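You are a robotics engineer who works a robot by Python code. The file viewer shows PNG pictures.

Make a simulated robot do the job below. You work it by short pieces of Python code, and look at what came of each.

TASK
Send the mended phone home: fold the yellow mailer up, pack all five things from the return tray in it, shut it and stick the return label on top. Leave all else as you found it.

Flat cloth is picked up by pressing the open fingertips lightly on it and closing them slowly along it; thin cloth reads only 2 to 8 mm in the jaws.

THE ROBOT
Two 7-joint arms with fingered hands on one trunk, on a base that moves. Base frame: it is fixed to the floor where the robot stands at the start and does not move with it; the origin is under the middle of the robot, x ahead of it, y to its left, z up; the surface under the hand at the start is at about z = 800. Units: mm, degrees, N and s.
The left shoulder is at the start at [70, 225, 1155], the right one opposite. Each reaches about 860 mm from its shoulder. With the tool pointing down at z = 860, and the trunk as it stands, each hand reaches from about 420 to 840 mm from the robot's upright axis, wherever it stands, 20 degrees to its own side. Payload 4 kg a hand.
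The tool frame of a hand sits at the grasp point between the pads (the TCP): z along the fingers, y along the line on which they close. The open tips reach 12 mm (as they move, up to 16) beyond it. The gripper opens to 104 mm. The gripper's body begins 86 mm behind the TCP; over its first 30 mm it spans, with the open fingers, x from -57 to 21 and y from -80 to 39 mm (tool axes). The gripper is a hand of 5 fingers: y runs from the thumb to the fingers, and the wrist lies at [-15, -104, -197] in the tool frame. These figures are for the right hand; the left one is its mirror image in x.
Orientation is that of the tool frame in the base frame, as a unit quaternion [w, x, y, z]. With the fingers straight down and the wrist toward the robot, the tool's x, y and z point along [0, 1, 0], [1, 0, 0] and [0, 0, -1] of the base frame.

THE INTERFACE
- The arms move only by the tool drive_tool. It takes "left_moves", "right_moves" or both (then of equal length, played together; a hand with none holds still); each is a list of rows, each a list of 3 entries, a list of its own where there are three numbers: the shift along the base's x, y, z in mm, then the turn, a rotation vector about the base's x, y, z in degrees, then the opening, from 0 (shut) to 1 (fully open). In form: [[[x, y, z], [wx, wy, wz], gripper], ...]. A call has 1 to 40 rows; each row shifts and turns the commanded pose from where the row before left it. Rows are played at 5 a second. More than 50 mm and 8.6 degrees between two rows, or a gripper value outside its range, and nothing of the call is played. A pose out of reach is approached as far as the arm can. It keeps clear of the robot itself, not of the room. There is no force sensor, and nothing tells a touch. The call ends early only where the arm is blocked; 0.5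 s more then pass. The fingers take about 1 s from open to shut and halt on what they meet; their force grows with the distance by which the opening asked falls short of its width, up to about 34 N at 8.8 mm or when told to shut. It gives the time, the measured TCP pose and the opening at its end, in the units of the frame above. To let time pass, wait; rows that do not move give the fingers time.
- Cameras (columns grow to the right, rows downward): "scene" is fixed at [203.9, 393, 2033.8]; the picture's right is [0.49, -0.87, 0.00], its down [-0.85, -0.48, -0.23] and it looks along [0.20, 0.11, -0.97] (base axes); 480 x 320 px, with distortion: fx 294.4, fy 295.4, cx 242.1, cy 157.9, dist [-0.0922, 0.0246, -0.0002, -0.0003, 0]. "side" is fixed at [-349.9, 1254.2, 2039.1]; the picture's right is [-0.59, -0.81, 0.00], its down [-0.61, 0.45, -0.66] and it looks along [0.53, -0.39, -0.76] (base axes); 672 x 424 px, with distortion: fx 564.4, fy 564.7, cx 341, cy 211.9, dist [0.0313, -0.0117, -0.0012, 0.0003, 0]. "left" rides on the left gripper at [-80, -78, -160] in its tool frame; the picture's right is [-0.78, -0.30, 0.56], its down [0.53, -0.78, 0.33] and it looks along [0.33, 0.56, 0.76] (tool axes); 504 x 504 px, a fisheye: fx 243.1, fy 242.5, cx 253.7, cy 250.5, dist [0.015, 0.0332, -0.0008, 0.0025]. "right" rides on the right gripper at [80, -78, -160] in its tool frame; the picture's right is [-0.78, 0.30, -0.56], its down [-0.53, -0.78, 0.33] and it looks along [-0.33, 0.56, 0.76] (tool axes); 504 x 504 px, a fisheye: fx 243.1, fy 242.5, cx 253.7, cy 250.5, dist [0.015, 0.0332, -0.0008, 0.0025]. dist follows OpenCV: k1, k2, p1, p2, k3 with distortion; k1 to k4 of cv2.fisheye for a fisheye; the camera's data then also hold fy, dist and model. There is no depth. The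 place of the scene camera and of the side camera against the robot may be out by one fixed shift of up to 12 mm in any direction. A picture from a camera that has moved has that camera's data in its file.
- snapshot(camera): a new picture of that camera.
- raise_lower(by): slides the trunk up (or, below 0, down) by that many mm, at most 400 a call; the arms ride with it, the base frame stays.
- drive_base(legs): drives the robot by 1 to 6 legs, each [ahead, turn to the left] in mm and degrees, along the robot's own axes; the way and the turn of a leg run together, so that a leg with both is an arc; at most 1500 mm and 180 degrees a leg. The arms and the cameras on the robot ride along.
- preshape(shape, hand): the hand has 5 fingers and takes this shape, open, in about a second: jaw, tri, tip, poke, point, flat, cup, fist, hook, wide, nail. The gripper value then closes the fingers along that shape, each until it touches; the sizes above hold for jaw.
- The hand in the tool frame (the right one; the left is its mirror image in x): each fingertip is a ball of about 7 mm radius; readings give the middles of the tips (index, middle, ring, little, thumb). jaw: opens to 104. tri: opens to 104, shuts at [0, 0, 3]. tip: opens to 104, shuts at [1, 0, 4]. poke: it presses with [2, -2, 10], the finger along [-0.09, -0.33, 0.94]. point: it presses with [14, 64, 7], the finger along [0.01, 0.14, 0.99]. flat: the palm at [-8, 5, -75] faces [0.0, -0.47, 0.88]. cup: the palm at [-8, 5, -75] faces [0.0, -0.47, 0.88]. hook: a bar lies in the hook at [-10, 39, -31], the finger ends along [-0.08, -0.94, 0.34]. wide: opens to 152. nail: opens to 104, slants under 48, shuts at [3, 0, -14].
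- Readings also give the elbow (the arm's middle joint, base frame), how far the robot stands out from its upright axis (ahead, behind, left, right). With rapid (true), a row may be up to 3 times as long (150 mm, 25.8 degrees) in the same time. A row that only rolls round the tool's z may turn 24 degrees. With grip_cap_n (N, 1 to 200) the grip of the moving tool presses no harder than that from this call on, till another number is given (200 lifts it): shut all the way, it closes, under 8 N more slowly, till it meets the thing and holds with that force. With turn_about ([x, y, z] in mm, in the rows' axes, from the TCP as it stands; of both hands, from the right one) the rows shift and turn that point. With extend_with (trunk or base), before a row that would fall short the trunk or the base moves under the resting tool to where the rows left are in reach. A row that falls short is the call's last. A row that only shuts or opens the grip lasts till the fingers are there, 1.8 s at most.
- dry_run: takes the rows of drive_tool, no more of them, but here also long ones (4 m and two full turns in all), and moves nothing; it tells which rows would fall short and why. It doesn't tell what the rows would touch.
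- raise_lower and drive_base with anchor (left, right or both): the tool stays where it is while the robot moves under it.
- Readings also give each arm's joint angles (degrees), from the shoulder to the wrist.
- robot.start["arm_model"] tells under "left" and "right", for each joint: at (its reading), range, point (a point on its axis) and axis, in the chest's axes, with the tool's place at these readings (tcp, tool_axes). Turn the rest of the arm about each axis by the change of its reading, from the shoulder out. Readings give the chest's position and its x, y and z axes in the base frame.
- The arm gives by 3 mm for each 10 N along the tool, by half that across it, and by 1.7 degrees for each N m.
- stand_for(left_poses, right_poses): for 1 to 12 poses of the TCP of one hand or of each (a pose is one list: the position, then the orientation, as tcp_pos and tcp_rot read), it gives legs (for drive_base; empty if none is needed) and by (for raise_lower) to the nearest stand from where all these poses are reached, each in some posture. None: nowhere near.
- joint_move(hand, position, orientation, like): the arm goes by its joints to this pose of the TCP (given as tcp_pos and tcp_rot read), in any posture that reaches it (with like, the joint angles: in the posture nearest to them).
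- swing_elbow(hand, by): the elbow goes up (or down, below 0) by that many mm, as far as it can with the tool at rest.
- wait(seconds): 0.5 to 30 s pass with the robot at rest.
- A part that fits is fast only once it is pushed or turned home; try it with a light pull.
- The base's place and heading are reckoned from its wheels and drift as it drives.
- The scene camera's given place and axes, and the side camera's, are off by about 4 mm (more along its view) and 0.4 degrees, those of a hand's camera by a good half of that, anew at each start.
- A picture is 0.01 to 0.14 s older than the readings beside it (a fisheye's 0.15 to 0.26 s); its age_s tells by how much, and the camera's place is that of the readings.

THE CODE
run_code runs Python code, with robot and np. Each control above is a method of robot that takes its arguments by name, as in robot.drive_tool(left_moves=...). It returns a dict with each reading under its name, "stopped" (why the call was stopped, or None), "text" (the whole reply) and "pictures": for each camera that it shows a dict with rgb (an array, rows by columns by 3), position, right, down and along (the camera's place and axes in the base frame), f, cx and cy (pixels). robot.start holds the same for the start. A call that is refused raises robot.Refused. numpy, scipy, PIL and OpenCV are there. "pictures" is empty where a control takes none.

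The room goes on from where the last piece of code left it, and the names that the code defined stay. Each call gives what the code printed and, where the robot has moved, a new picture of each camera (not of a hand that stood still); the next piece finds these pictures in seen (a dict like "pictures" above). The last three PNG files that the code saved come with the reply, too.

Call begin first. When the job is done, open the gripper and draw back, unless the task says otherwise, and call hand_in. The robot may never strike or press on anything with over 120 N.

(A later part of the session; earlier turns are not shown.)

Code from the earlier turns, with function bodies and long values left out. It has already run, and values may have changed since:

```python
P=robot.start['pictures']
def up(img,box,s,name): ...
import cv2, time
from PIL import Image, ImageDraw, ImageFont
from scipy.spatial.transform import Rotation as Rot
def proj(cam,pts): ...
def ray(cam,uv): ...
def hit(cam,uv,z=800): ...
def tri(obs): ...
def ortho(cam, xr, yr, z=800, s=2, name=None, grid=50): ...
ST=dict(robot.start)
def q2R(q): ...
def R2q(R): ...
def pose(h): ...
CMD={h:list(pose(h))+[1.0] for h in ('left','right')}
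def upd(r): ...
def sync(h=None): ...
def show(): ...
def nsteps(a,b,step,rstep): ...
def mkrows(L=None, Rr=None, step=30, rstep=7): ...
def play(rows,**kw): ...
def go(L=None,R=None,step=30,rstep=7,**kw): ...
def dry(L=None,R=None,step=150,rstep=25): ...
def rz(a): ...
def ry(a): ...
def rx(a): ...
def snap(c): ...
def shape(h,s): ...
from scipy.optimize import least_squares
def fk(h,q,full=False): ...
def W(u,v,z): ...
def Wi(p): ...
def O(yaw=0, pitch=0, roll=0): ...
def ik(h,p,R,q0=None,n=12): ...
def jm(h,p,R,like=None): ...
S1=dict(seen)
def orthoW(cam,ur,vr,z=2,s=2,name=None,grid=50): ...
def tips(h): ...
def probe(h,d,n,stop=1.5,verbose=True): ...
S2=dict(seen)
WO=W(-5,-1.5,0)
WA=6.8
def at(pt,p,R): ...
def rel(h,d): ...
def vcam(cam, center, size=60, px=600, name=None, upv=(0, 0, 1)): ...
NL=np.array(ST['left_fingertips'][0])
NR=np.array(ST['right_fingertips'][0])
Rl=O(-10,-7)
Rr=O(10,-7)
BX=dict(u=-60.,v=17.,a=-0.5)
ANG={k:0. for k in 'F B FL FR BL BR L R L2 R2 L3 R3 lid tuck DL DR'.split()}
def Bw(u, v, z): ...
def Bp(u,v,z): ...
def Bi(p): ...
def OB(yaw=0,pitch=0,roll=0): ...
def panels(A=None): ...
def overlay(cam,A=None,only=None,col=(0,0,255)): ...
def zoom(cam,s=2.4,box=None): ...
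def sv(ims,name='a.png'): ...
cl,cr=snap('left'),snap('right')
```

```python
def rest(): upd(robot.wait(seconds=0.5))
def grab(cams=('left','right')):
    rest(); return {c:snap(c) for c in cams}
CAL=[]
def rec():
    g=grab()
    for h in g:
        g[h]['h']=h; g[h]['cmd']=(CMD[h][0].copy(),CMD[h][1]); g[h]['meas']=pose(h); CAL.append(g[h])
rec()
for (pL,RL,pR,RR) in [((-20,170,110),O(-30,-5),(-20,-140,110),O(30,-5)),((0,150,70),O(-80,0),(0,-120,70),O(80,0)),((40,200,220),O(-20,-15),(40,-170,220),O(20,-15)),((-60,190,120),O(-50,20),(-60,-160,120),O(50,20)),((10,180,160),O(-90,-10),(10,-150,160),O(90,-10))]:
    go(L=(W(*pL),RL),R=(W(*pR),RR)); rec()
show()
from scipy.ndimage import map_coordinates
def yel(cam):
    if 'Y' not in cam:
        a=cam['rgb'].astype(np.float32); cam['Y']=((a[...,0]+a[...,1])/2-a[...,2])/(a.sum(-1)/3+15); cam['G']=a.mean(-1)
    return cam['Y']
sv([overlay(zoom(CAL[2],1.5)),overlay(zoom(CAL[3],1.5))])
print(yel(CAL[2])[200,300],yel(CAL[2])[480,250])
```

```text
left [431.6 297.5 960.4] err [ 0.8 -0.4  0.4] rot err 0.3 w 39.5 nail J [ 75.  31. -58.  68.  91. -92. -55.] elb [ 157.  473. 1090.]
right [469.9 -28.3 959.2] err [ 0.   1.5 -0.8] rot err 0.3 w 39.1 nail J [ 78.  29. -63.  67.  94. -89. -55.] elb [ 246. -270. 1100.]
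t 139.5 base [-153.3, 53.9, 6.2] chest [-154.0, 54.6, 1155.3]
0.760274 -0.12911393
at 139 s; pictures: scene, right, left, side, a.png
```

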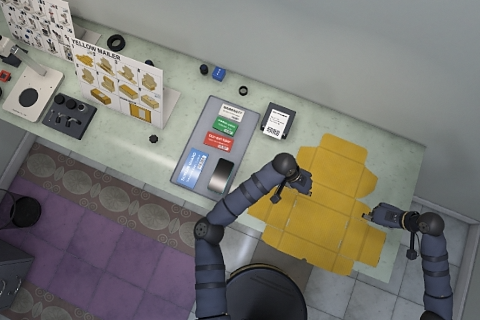

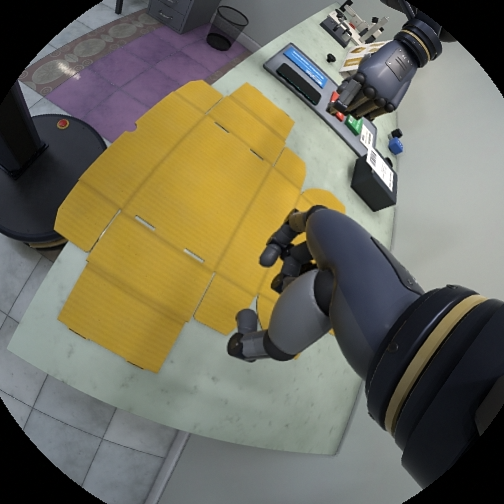

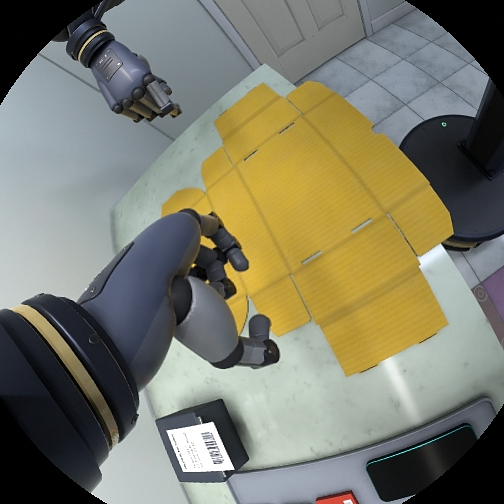

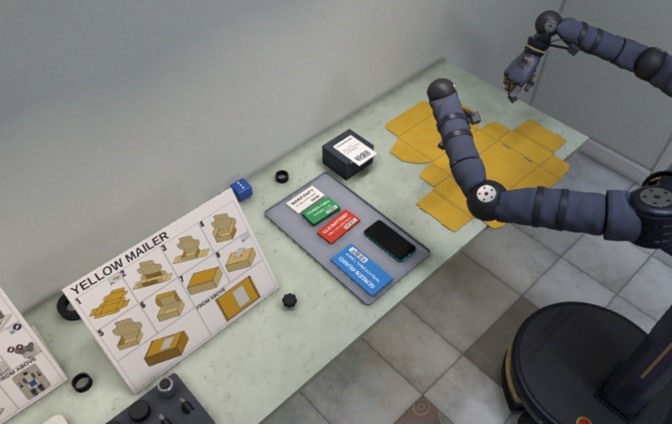

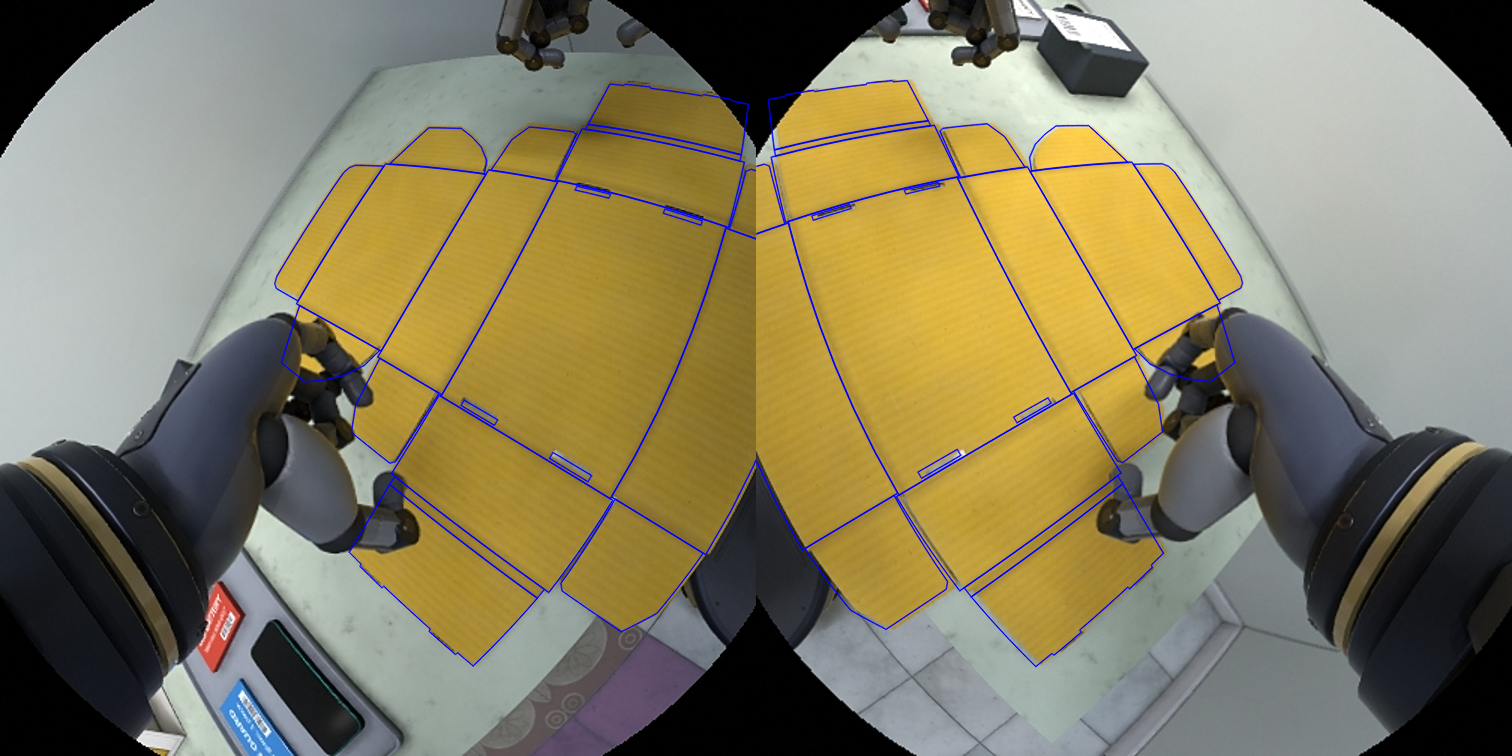

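```python
CORR={'left':np.zeros(6),'right':np.zeros(6),'scene':np.zeros(6),'side':np.zeros(6)}
def corr(cam,x):
    c=dict(cam); M=np.array([cam['right'],cam['down'],cam['along']]).T
    c['position']=cam['position']+M@x[:3]; M2=M@Rot.from_rotvec(np.radians(x[3:])).as_matrix()
    c['right'],c['down'],c['along']=M2.T; return c
def b2b(X,bx=None):
    bx=bx or BX
    return WO+rz(WA).apply(np.array([bx['u'],bx['v'],bx.get('z',0)])+rz(bx['a']).apply(X))
def samples(A=None,sp=7):
    pn,_=panels(A); ids=[]
    for k,p in pn.items():
        if k.startswith('slot'): continue
        for i in range(len(p)):
            L=np.linalg.norm(p[(i+1)%len(p)]-p[i])
            if L<9: continue
            n=max(1,int(L/sp))
            for j in range(n): ids.append((k,i,(i+1)%len(p),(j+.5)/n))
    return ids
def spts(pn,ids):
    a=np.array([pn[k][i] for k,i,j,t in ids]);b=np.array([pn[k][j] for k,i,j,t in ids]);t=np.array([x[3] for x in ids])[:,None]
    d=b-a; return a+d*t,d/np.linalg.norm(d,axis=1)[:,None]
def matches(cam,ids,rng,A=None,bx=None):
    pn,_=panels(A); Y=yel(cam); H,Wd=Y.shape
    mask=np.zeros((H,Wd),np.uint8)
    for k,p in pn.items():
        if k.startswith('slot'): continue
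        q=np.concatenate([np.linspace(p[i],p[(i+1)%len(p)],10) for i in range(len(p))])
        cv2.fillPoly(mask,[(proj(cam,b2b(q,bx))*16).astype(np.int32)],1,cv2.LINE_8,4)
    X,T=spts(pn,ids); uv=proj(cam,b2b(X,bx)); t=proj(cam,b2b(X+T,bx))-uv; t/=np.linalg.norm(t,axis=1)[:,None]+1e-9
    n=np.stack([t[:,1],-t[:,0]],1)
    g=lambda I,p,o=1: map_coordinates(I,[p[...,1],p[...,0]],order=o,mode='constant')
    m1,m2=g(mask,uv+3*n,0),g(mask,uv-3*n,0)
    n[(m1==1)&(m2==0)]*=-1
    ok=(m1!=m2)&(g(mask,uv+5*n,0)==0)&(uv[:,0]>4)&(uv[:,1]>4)&(uv[:,0]<Wd-5)&(uv[:,1]<H-5)
    if cam['model']=='fisheye': ok&=np.hypot(uv[:,0]-cam['cx'],uv[:,1]-cam['cy'])<275
    s=np.arange(-rng,rng+.01,.5); out=[]
    a=cam['rgb'].astype(np.float32)
    for i in np.where(ok)[0]:
        pp=uv[i]+s[:,None]*n[i]; y=g(Y,pp)-0.38
        cr=np.where((y[:-1]>0)&(y[1:]<=0))[0]
        if len(cr)==0: continue
        j=cr[np.argmin(np.abs(s[cr]))]; d=s[j]+.5*y[j]/(y[j]-y[j+1])
        o=uv[i]+(d+3.5)*n[i]
        col=a[int(np.clip(round(o[1]),0,H-1)),int(np.clip(round(o[0]),0,Wd-1))]
        if col.mean()<75 or col[2]>col[1]+9: continue   # robot or dark
        out.append((i,uv[i]+d*n[i],n[i]))
    return out
def fit(cams,names,rngs=(12,6,3),prior=None,verbose=True):
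    ids=samples(); 
    def get(): return np.array([BX.get(k,0) if k in ('u','v','a','z') else ANG[k] for k in names],float)
    def put(x):
        for k,v in zip(names,x): (BX if k in ('u','v','a','z') else ANG)[k]=float(v)
    x0=get()
    for rng in rngs:
        M=[matches(c,ids,rng) for c in cams]
        def f(x):
            put(x); X,_=spts(panels()[0],ids); Xb=b2b(X); r=[]
            for c,m in zip(cams,M):
                if m: r.append(((proj(c,Xb[[a[0] for a in m]])-np.array([a[1] for a in m]))*np.array([a[2] for a in m])).sum(1))
            return np.concatenate(r+[0.03*(x-x0)])
        s=least_squares(f,get(),loss='soft_l1',f_scale=1.0,max_nfev=25); put(s.x)
    if verbose: print({k:round(v,1) for k,v in zip(names,get().tolist())},'n',[len(m) for m in M],'med %.2f'%np.median(np.abs(s.fun)))
for c in CAL: fit([c],['u','v','a'])
# joint calibration
CF=CAL+[dict(seen['scene'],h='scene'),dict(seen['side'],h='side')]
ids=samples(); X,_=spts(panels()[0],ids); keys=['left','right','scene','side']
xc=np.r_[BX['u'],BX['v'],BX['a'],np.zeros(24),np.zeros(6*len(CAL))]
def camsfor(x):
    out=[]
    for i,c in enumerate(CF):
        k=keys.index(c['h']); cc=corr(c,x[3+6*k:9+6*k])
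        if i<len(CAL): cc=corr(cc,x[27+6*i:33+6*i])
        out.append(cc)
    return out
for rng in (8,4,3):
    bx=dict(u=xc[0],v=xc[1],a=xc[2]); M=[matches(c,ids,rng,None,bx) for c in camsfor(xc)]
    def f(x):
        Xb=b2b(X,dict(u=x[0],v=x[1],a=x[2])); r=[]
        for c,m in zip(camsfor(x),M):
            r.append(0.3*((proj(c,Xb[[a[0] for a in m]])-np.array([a[1] for a in m]))*np.array([a[2] for a in m])).sum(1))
        pr=np.r_[[2,2,2,.25,.25,.25]*2,[8,8,8,.4,.4,.4]*2,[.8,.8,.8,.15,.15,.15]*len(CAL)]
        return np.concatenate(r+[x[3:]/pr])
    s=least_squares(f,xc,loss='soft_l1',max_nfev=15); xc=s.x
print(xc[:3]); print(np.array2string(xc[3:27].reshape(4,6),precision=2)); print(np.array2string(xc[27:].reshape(-1,6).std(0),precision=2),np.median(np.abs(s.fun))/.3)
```

```text
{'u': -60.5, 'v': 13.9, 'a': -0.5} n [191] med 0.66
{'u': -58.3, 'v': 15.6, 'a': -0.5} n [206] med 0.52
{'u': -58.9, 'v': 15.2, 'a': -0.6} n [174] med 0.76
{'u': -55.7, 'v': 15.4, 'a': -0.5} n [176] med 0.40
{'u': -59.5, 'v': 13.8, 'a': -0.5} n [178] med 0.83
{'u': -57.7, 'v': 15.3, 'a': -0.5} n [156] med 0.32
{'u': -60.6, 'v': 14.6, 'a': -0.5} n [198] med 0.41
{'u': -54.1, 'v': 14.9, 'a': -0.6} n [199] med 0.27
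{'u': -60.4, 'v': 14.5, 'a': -0.6} n [214] med 1.07
{'u': -58.6, 'v': 16.2, 'a': -0.2} n [218] med 0.75
{'u': -59.2, 'v': 13.8, 'a': -0.5} n [161] med 0.57
{'u': -59.7, 'v': 15.6, 'a': -0.6} n [153] med 0.25
[-59.5  13.1  -0.3]
[[ 1.95 -0.35  2.45 -0.07 -0.09 -0.09]
 [-1.6   0.93 -1.3  -0.14  0.09 -0.35]
 [ 9.47 -1.63 11.72  0.1   0.24 -0.03]
 [ 2.78 -6.3   6.54  0.1   0.12 -0.  ]]
[0.22 0.22 0.34 0.06 0.05 0.04] 0.2578077195935017
at 139 s; pictures: none, as the robot has not moved
```

```python
for i,k in enumerate(keys): CORR[k]=xc[3+6*i:9+6*i].copy()
BX.update(u=xc[0],v=xc[1],a=xc[2])
def snap(c): return corr(robot.snapshot(camera=c)['pictures'][c],CORR[c])
ALL=('left','right','scene','side')
def tipsB(h):
    p,R=pose(h); return np.array([Bi(p+R.apply(t)) for t in ST[h+'_fingertips']])
def atB(pt,p,R): return Bp(*p)-R.apply(pt)
def errB(h): return rz(-WA-BX['a']).apply(pose(h)[0]-CMD[h][0])
shape('left','point'); shape('right','point')
print(ST['left_fingertips'],ST['right_fingertips'])
IL=np.array([-14.,63.5,0]); IR=np.array([14.,63.5,0])
Rl=OB(-85,12); Rr=OB(10,55)
def wallF(th,r=60,off=9,v=-40):
    t=np.radians(th); return np.array([-78-r*np.cos(t)-off*np.sin(t),v,1+r*np.sin(t)-off*np.cos(t)])
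pa=wallF(0)+[-50,0,-16]
dry(R=[(atB(IR,(-200,-60,120),Rr),Rr),(atB(IR,pa,Rr),),(atB(IR,pa+[50,0,0],Rr),),(atB(IR,wallF(90),OB(10,40)),OB(10,40))])
```

```text
[[-13.8, 63.1, 0.6], [9.9, -7.3, -57.5], [24.6, -10.6, -63.3], [37.0, -9.7, -66.5], [-17.6, 31.5, -27.1]] [[15.0, 68.4, -3.3], [-10.0, -8.0, -51.9], [-24.9, -10.6, -57.6], [-37.0, -10.5, -60.5], [17.7, 33.0, -27.9]]
right hand would fall short: row 3, 4 (row 3: joint 4 at its end (1 is at the shoulder); short by 32.0 mm and 9.0 degrees; another posture of the arm reaches the last pose; with extend_with the robot looks for a place from which the rows are in reach)
right fingertips at the last pose, as now bent (base frame): [[301.0, 76.0, 866.0], [222.0, 26.0, 854.0], [221.0, 10.0, 856.0], [222.0, -2.0, 861.0], [259.0, 66.0, 862.0]]
at 143 s; pictures: scene, right, left, side
```

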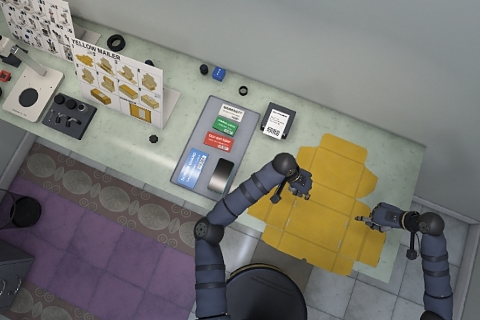

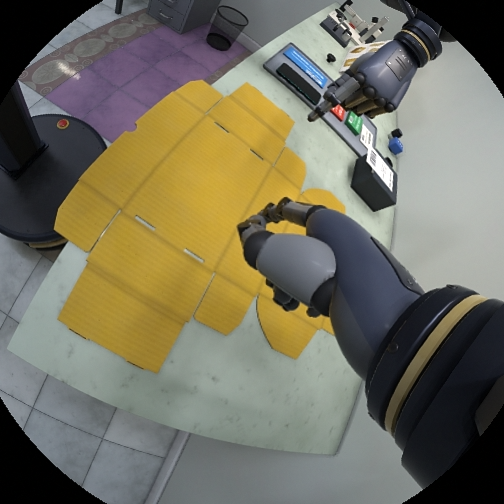

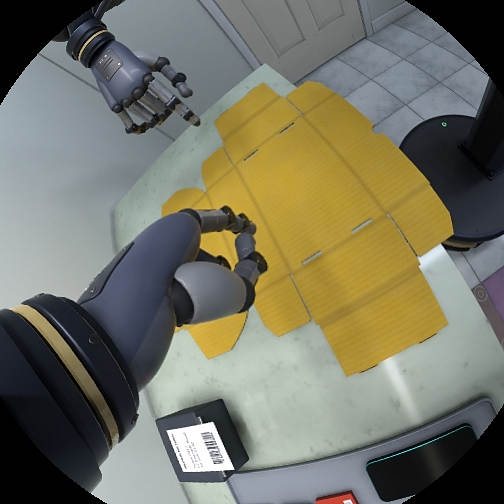

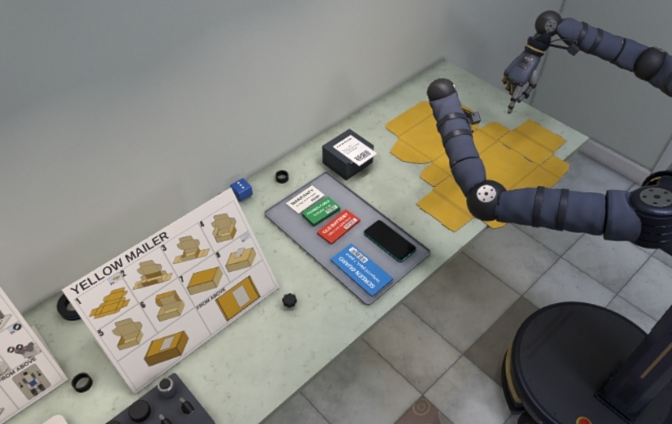

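```python
upd(robot.raise_lower(by=50)); sync()
Rr=OB(30,55)
pa=wallF(0)+[-45,-20,-16]
wp=[(atB(IR,(-150,-150,110),OB(50,30)),OB(50,30)),(atB(IR,pa+[0,-10,60],Rr),Rr),(atB(IR,pa,Rr),),(atB(IR,pa+[45,20,0],Rr),),(atB(IR,wallF(90),OB(30,40)),OB(30,40))]
dry(R=wp)
dry(L=[(atB(IL,(0,10,70),Rl),Rl),(atB(IL,(0,10,12),Rl),Rl)])
```

```text
every row is in reach
right fingertips at the last pose, as now bent (base frame): [[298.0, 74.0, 862.0], [240.0, 1.0, 861.0], [245.0, -14.0, 863.0], [250.0, -26.0, 867.0], [262.0, 52.0, 863.0]]
every row is in reach
left fingertips at the last pose, as now bent (base frame): [[380.0, 135.0, 812.0], [387.0, 219.0, 853.0], [401.0, 226.0, 859.0], [413.0, 229.0, 863.0], [369.0, 171.0, 832.0]]
at 144 s; pictures: scene, right, left, side
```

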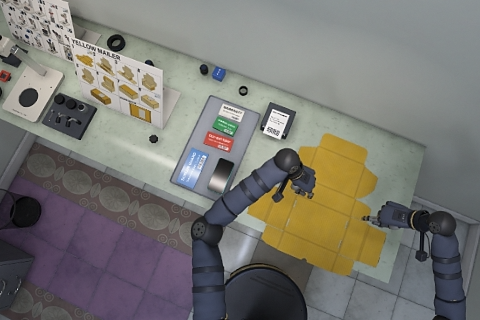

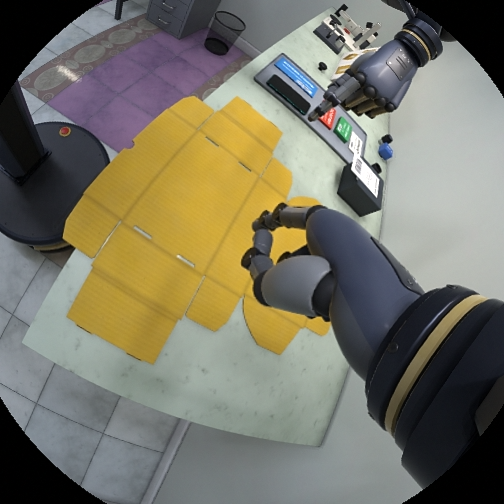

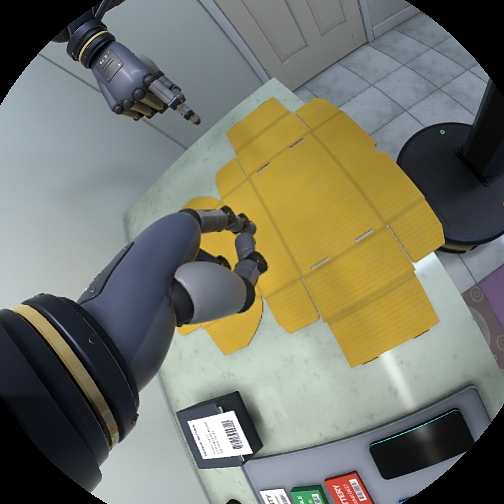

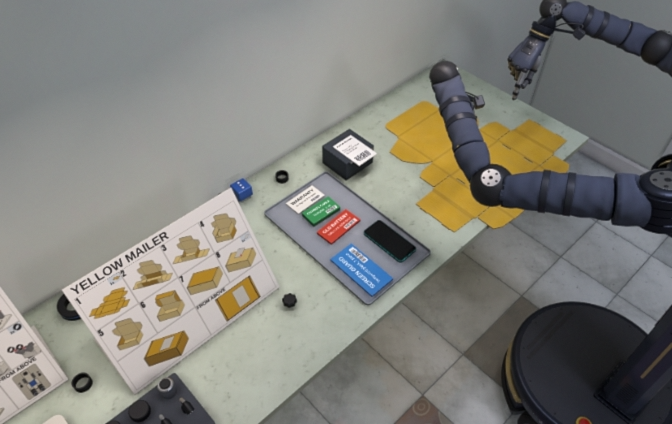

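```python
go(R=wp[:3])
go(L=[(atB(IL,(0,10,70),Rl),Rl),(atB(IL,(0,10,14),Rl),Rl)])
go(L=(atB(IL,(0,10,2),Rl),),step=3)
print('L',errB('left'),tipsB('left')[0])
go(R=wp[3],step=15)
print('R',errB('right'),tipsB('right')[0])
def RF(th): return OB(30,55-15*min(max(th-30,0),90)/60)
go(R=[(atB(IR,wallF(t),RF(t)),RF(t)) for t in range(0,46,7)],step=10)
g=grab(ALL); print('R',errB('right'),tipsB('right')[0],'L',errB('left'),tipsB('left')[0])
ANG['F']=42; fit(list(g.values()),['u','v','a','F','FL','FR'])
```

```text
L [1.2 0.9 4.5] [ 0.3 10.2  9. ]
R [-1.  -0.6  2. ] [-139.   -41.6  -22.4]
R [-2.3 -0.1  0.4] [-132.5  -39.8   33.8] L [1.3 1.4 7.2] [ 1.2 12.4 10.5]
{'u': -61.2, 'v': 11.8, 'a': 0.0, 'F': 37.1, 'FL': 3.5, 'FR': 2.5} n [97, 48, 223, 258] med 0.60
at 155 s; pictures: scene, right, left, side
```

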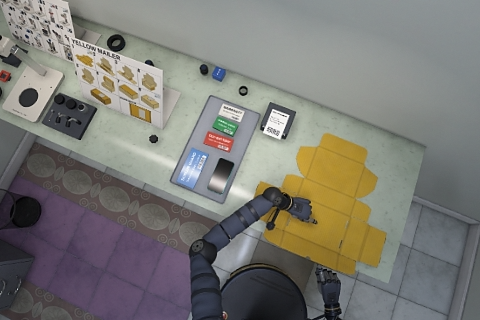

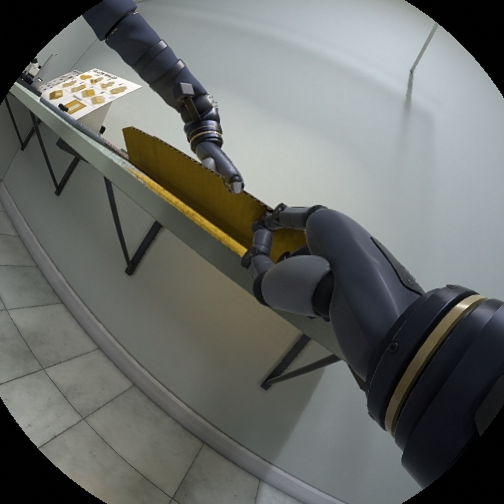

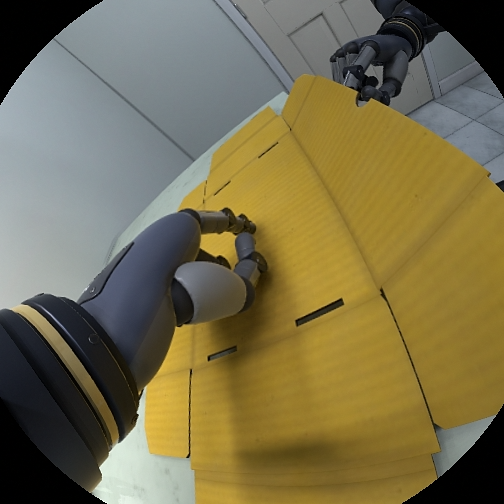

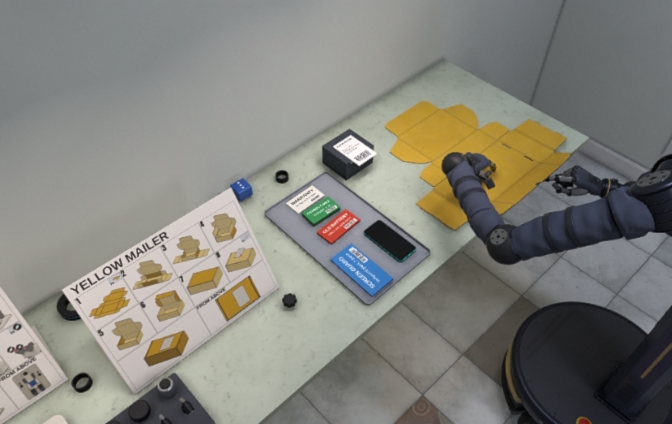

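```python
go(R=[(atB(IR,wallF(t),RF(t)),RF(t)) for t in range(48,97,6)],step=10)
g=grab(ALL); print('R',errB('right'),tipsB('right')[0],'L',errB('left'),tipsB('left')[0])
ANG.update(F=90,FL=0,FR=0); fit(list(g.values()),['u','v','a','F','FL','FR'])
i1=overlay(zoom(g['left'],1.4))
go(R=[(atB(IR,wallF(t),RF(t)),RF(t)) for t in range(90,29,-10)],step=10)
g=grab(ALL); print('R',errB('right'),tipsB('right')[0],'L',errB('left'),tipsB('left')[0])
ANG.update(F=60); fit(list(g.values()),['u','v','a','F','FL','FR'],rngs=(25,12,6,3))
sv([i1,overlay(zoom(g['left'],1.4))])
```

```text
R [-2.8  1.2  2.8] [-82.2 -37.8  68.6] L [-0.8 -1.   4.3] [ 0.9 12.1  6.9]
{'u': -57.6, 'v': 11.0, 'a': 0.8, 'F': 88.2, 'FL': 0.2, 'FR': -0.4} n [209, 131, 379, 276] med 0.28
R [-1.9  1.   0.2] [-136.8  -39.9   23.4] L [-0.5  0.1  3.3] [-2.2 12.3  6.4]
{'u': -56.5, 'v': 11.4, 'a': 0.7, 'F': 55.7, 'FL': -0.0, 'FR': 0.6} n [120, 367, 248, 265] med 0.38
at 161 s; pictures: scene, right, left, side, a.png
```

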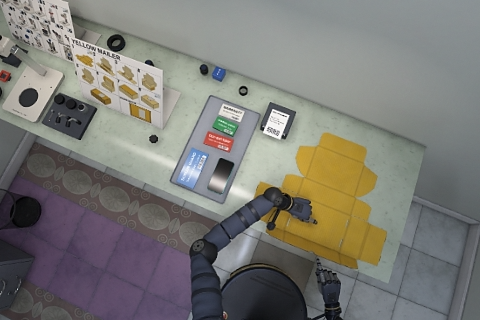

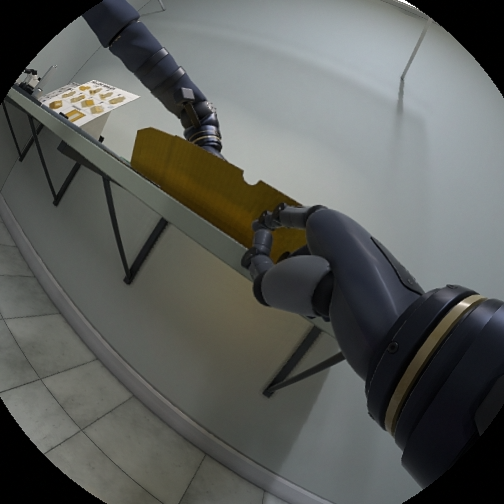

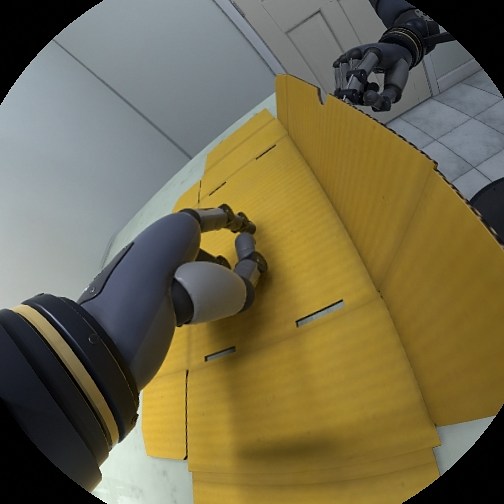

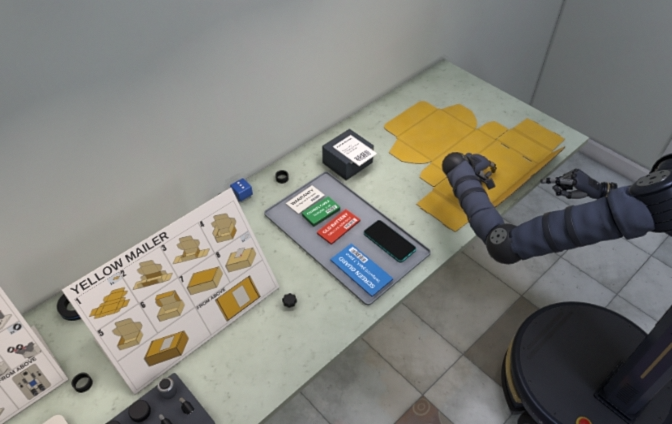

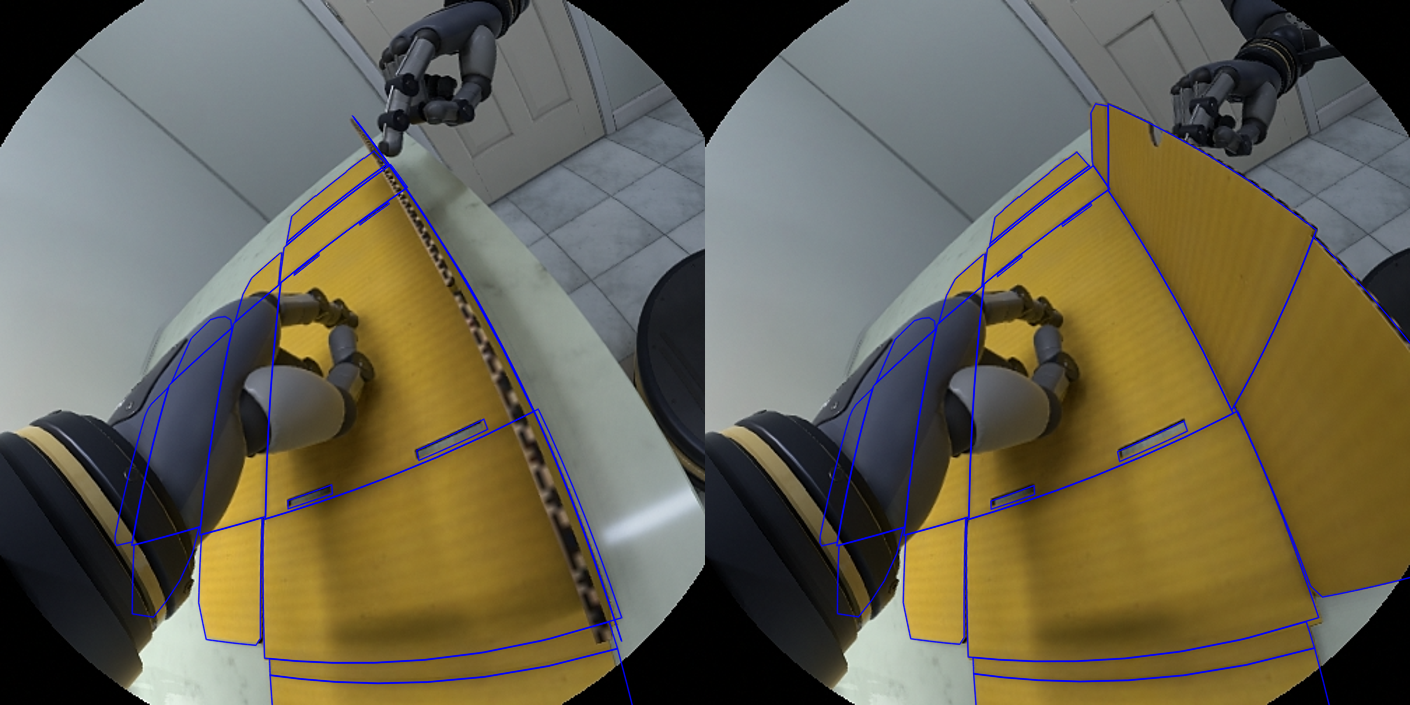

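```python
def hold(h,uv,R,press=6,hover=40,pt=None):
    pt=pt if pt is not None else (IL if h=='left' else IR); k='L' if h=='left' else 'R'
    go(**{k:[(atB(pt,(uv[0],uv[1],hover),R),R),(atB(pt,(uv[0],uv[1],14),R),R)]})
    go(**{k:(atB(pt,(uv[0],uv[1],9-press),R),)},step=4)
def state(): print('L',errB('left'),tipsB('left')[0],'R',errB('right'),tipsB('right')[0])
go(L=(rel('left',[0,0,20]),))
Rl=OB(-88,10)
hold('left',(25,0),Rl,7,25)
def RF(th): return OB(20,48-10*min(max(th-50,0),60)/60)
go(R=[(atB(IR,wallF(t,55,9,-5),RF(t)),RF(t)) for t in list(range(35,131,8))+[132]],step=10)
g=grab(ALL); state()
ANG.update(F=128,FL=0,FR=0); fit(list(g.values()),['u','v','a','F'])
i1=overlay(zoom(g['left'],1.4))
go(R=[(atB(IR,wallF(t,55,9,-5),RF(t)),RF(t)) for t in range(120,49,-10)],step=10)
g=grab(ALL); state()
ANG.update(F=85); fit(list(g.values()),['u','v','a','F'],rngs=(25,12,6,3))
sv([i1,overlay(zoom(g['left'],1.4))])
```

```text
L [1.9 0.8 4.4] [27.1  2.2  7.1] R [-2.6 -0.2  3. ] [-49.5  -4.2  53.6]
{'u': -51.9, 'v': 12.0, 'a': 0.9, 'F': 121.2} n [168, 132, 272, 261] med 0.31
L [1.9 1.  3.9] [23.1  0.3  7. ] R [-2.1 -0.7  1.1] [-123.    -6.4   36.7]
{'u': -53.0, 'v': 12.3, 'a': 0.8, 'F': 84.3} n [130, 104, 397, 297] med 0.48
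at 171 s; pictures: scene, right, left, side, a.png
```

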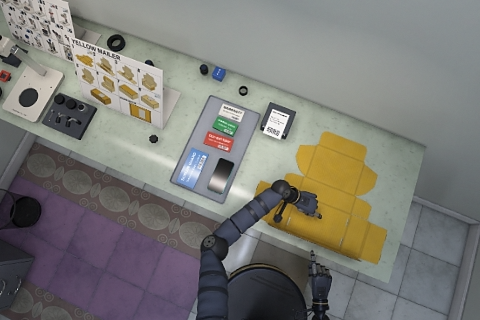

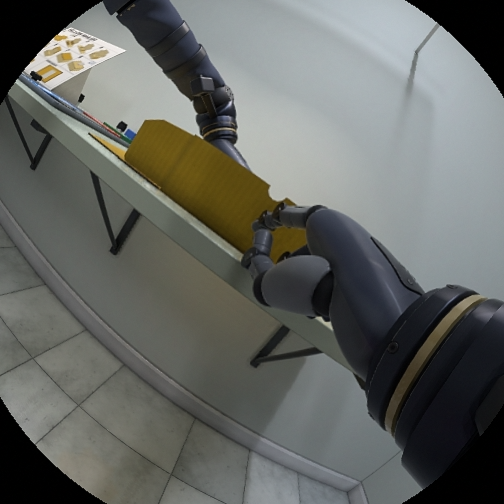

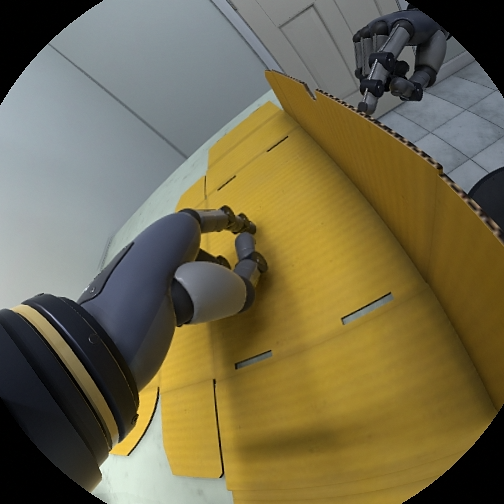

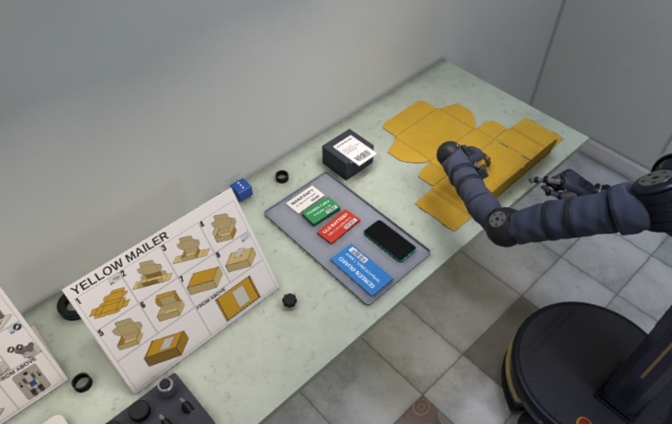

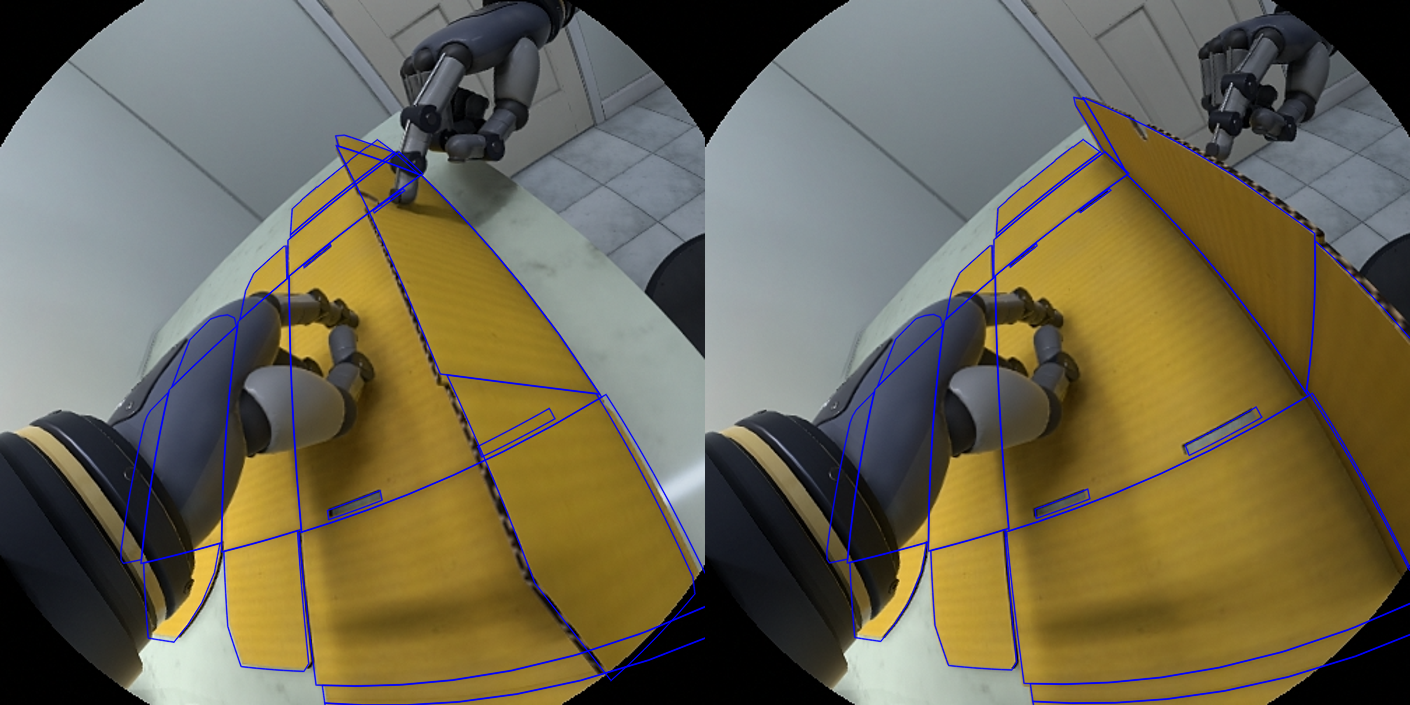

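```python
cams=camsfor(xc)[:len(CAL)]; bx0=dict(u=xc[0],v=xc[1],a=xc[2])
def orthoB(cam,ur,vr,z,s,bx=None):
    H=int((ur[1]-ur[0])*s);Wd=int((vr[1]-vr[0])*s)
    us=ur[1]-(np.arange(H)+.5)/s; vs=vr[1]-(np.arange(Wd)+.5)/s
    G=np.stack([us[:,None]+0*vs[None],0*us[:,None]+vs[None],np.full((H,Wd),float(z))],-1)
    uv=proj(cam,b2b(G.reshape(-1,3),bx)).reshape(H,Wd,2).astype(np.float32)
    return cv2.remap(cam['rgb'],uv[...,0],uv[...,1],cv2.INTER_CUBIC)
def gridB(im,ur,vr,s,g=10):
    im=np.ascontiguousarray(im)
    for x in range(int(np.ceil(ur[0]/g))*g,int(ur[1])+1,g):
        r=int((ur[1]-x)*s); cv2.putText(im,str(x),(2,r+4),0,0.35,(255,0,0),1)
        for y in range(int(np.ceil(vr[0]/g))*g,int(vr[1])+1,g):
            im[max(r-1,0):r+1,max(int((vr[1]-y)*s)-1,0):int((vr[1]-y)*s)+1]=(255,0,0)
    for y in range(int(np.ceil(vr[0]/g))*g,int(vr[1])+1,g): cv2.putText(im,str(y),(int((vr[1]-y)*s)-12,10),0,0.33,(255,0,0),1)
    return im
ur,vr=(-170,100),(-295,-90)
a=np.median([orthoB(cams[i],ur,vr,2.5,3.6,bx0) for i in (1,3,5,9,11)],0).astype(np.uint8)
b=np.median([orthoB(cams[i],ur,(90,295),2.5,3.6,bx0) for i in (0,2,4,8,10)],0).astype(np.uint8)
def enh(a): 
    g=a.astype(float); m=cv2.GaussianBlur(g,(0,0),25); return np.clip(g+2.0*(g-m),0,255).astype(np.uint8)
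sv([gridB(enh(b),ur,(90,295),3.6),gridB(enh(a),ur,vr,3.6)])
sv([np.array(Image.fromarray(P['side']['rgb']).crop((160,200,260,275)).resize((1000,750),Image.LANCZOS))],'b.png')
```

```text
at 171 s; pictures: a.png, b.png
```

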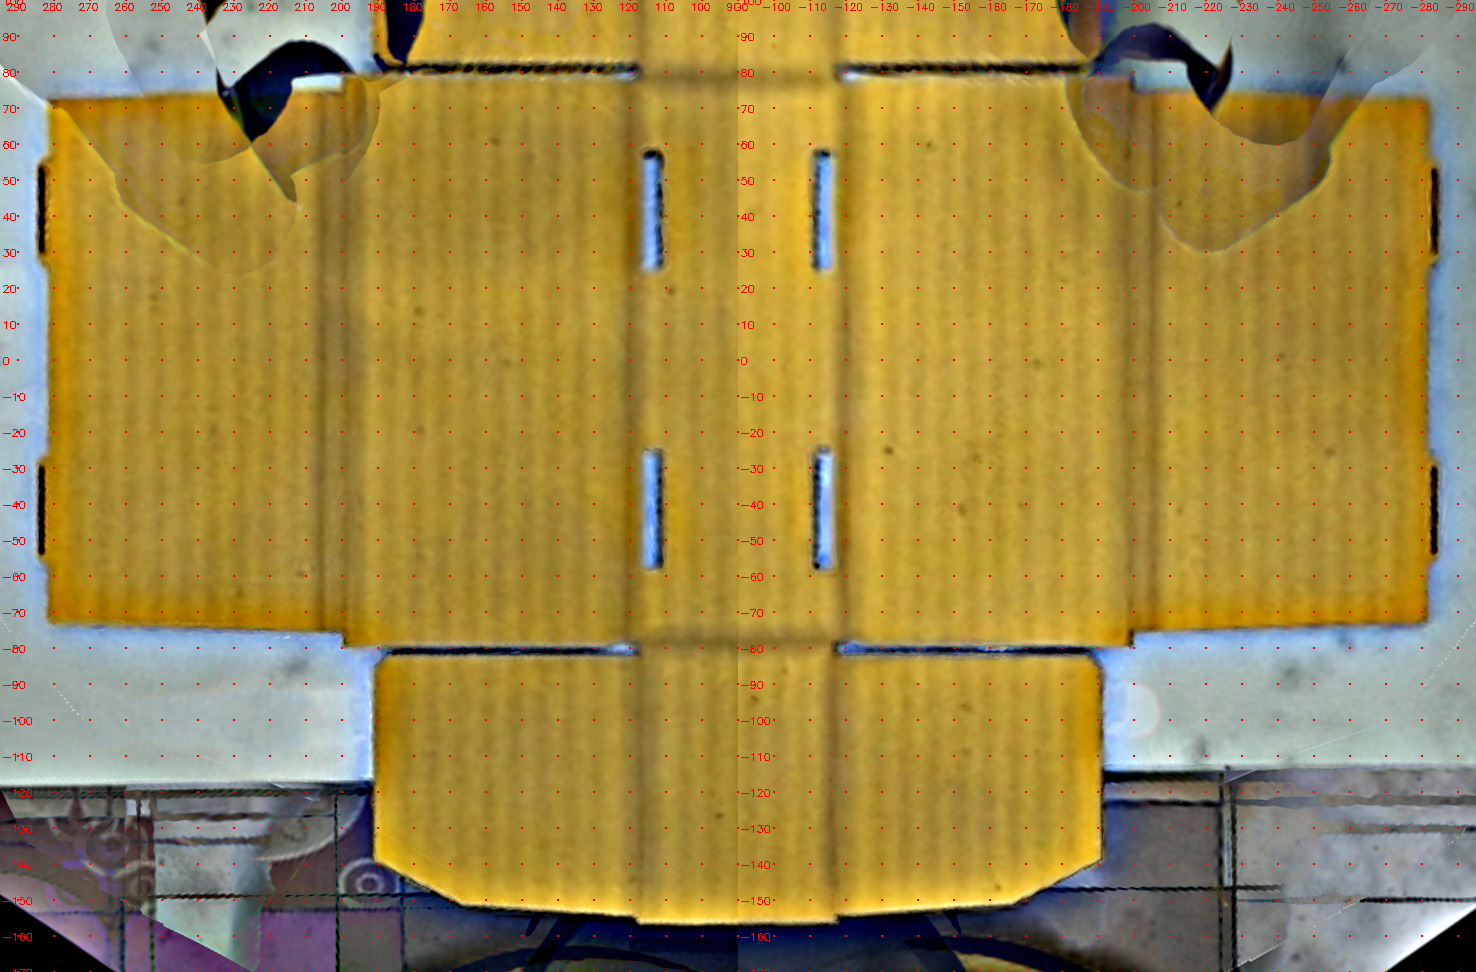

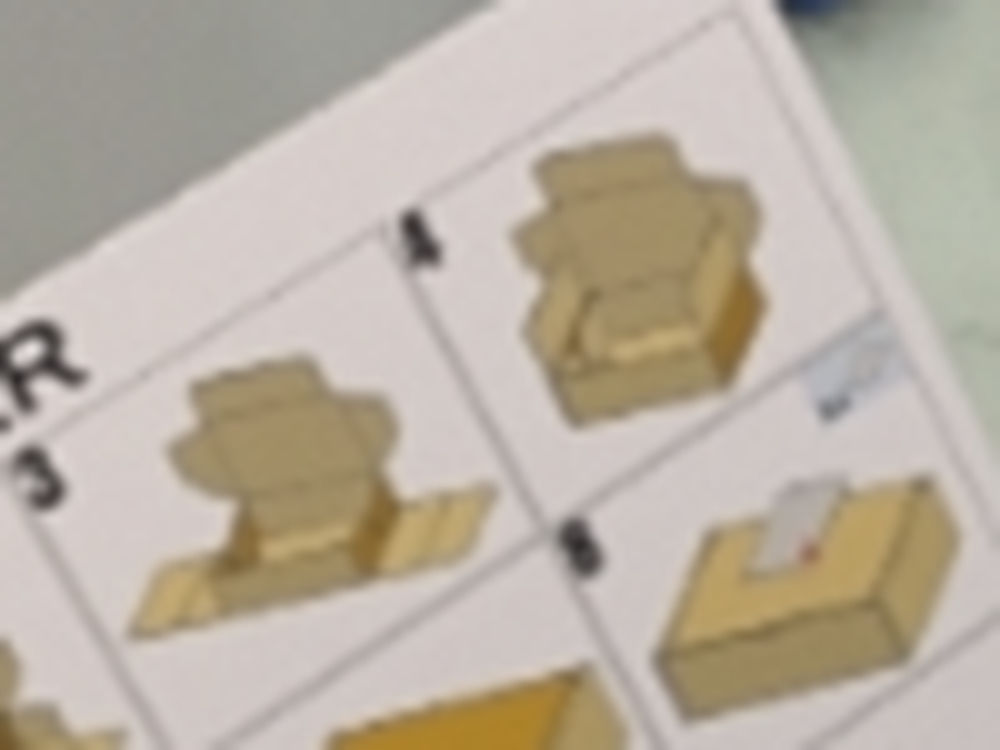

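```python
import inspect
def panels(A=None):
    A=dict(ANG,**(A or {})); out={}
    def fold(o,d,h,n,a):
        c,s=np.cos(np.radians(a)),np.sin(np.radians(a)); return (o,c*d+s*n,h,c*n-s*d)
    def poly(f,pts): return np.array([f[0]+f[1]*a+f[2]*b for a,b in pts])
    U,V,Z=np.eye(3); z0=Z*1.5; FR_={}
    out['floor']=np.array([[-78,-119.5,1.5],[78,-119.5,1.5],[78,119.5,1.5],[-78,119.5,1.5]])
    for k,s in (('F',-1),('B',1)):
        f=fold(z0+U*78*s,U*s,V,Z,A[k]); H=78.5 if k=='F' else 79; FR_[k]=f
        out[k]=poly(f,[(0,-116.5),(H,-116.5),(H,116.5),(0,116.5)])
        for e,t in (('L',1),('R',-1)):
            g=fold(f[0]+V*116.5*t,V*t,f[1],f[3],A[k+e]); FR_[k+e]=g
            out[k+e]=poly(g,[(0,4),(70,4),(74.5,9),(74.5,61),(50,73),(0,76)])
    f=FR_['B']; l=fold(f[0]+f[1]*79,f[1],V,f[3],A['lid']); FR_['lid']=l
    out['lid']=poly(l,[(0,-110.5),(153.5,-110.5),(153.5,110.5),(0,110.5)])
    t_=fold(l[0]+l[1]*153.5,l[1],V,l[3],A['tuck']); FR_['tuck']=t_
    out['tuck']=poly(t_,[(0,-106),(58,-105),(68,-100),(73,-90),(73,90),(68,100),(58,105),(0,106)])
    for e,t in (('L',1),('R',-1)):
        g=fold(l[0]+V*110.5*t,V*t,l[1],l[3],A['D'+e]); FR_['D'+e]=g
        out['D'+e]=poly(g,[(0,2),(20,9),(40,26),(56,47),(70,70),(70,122),(0,146)])
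        s1=fold(z0+V*119.5*t,V*t,U,Z,A[e]); FR_[e]=s1
        out[e]=poly(s1,[(0,-79.5),(79,-79.5),(79,79.5),(0,79.5)])
        s2=fold(s1[0]+s1[1]*79,s1[1],U,s1[3],A[e+'2']); FR_[e+'2']=s2
        out[e+'2']=poly(s2,[(0,-75.5),(6,-75.5),(6,75.5),(0,75.5)])
        s3=fold(s2[0]+s2[1]*6,s2[1],U,s2[3],A[e+'3']); FR_[e+'3']=s3
        out[e+'3']=poly(s3,[(0,-75.5),(77,-73),(77,-56),(80,-54),(80,-28),(77,-26),(77,26),(80,28),(80,54),(77,56),(77,73),(0,75.5)])
        for j,s in enumerate((1,-1)):
            out['slot'+e+str(j)]=np.array([[s*25,t*111,2.5],[s*58,t*111,2.5],[s*58,t*116.3,2.5],[s*25,t*116.3,2.5]])
    return out,FR_
go(L=(rel('left',[0,0,-2]),))
go(R=[(atB(IR,wallF(t,57,9,-3),RF(t)),RF(t)) for t in list(range(60,131,8))+[136]],step=10)
g=grab(ALL); state()
ANG.update(F=128); fit(list(g.values()),['u','v','a','F'])
go(R=[(atB(IR,wallF(t,57,9,-3),RF(t)),RF(t)) for t in range(120,59,-10)],step=10)
g=grab(ALL); state()
ANG.update(F=90); fit(list(g.values()),['u','v','a','F'],rngs=(15,6,3))
for c,uv in [(S1['right'],(262,487)),(S1['right'],(238,410)),(S2['right'],(265,470)),(S2['right'],(205,500)),(S2['right'],(230,375))]:
    print(Wi(hit(c,uv,0)))
orthoW(corr(P['scene'],CORR['scene']),(-900,600),(-1300,300),-800,0.6,'a.png',100)
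```

```text
L [ 0.1 -0.   6.5] [21.9  0.9  7.8] R [-1.   0.5  1.8] [-44.9  -2.5  49.5]
{'u': -52.2, 'v': 12.3, 'a': 0.9, 'F': 130.2} n [178, 130, 270, 248] med 0.29
L [0.2 0.1 6.6] [20.5  0.8  7.8] R [-2.7 -2.2  1.2] [-116.8   -4.5   46.1]
{'u': -52.3, 'v': 11.9, 'a': 0.9, 'F': 92.2} n [118, 103, 394, 300] med 0.37
[  388.7 -1235.4  -800. ]
[ 414.7 -710.9 -800. ]
[  440.8 -1235.5  -800. ]
[   69.7 -1187.9  -800. ]
[ 434.3 -604.3 -800. ]
at 178 s; pictures: scene, right, left, side, a.png
```

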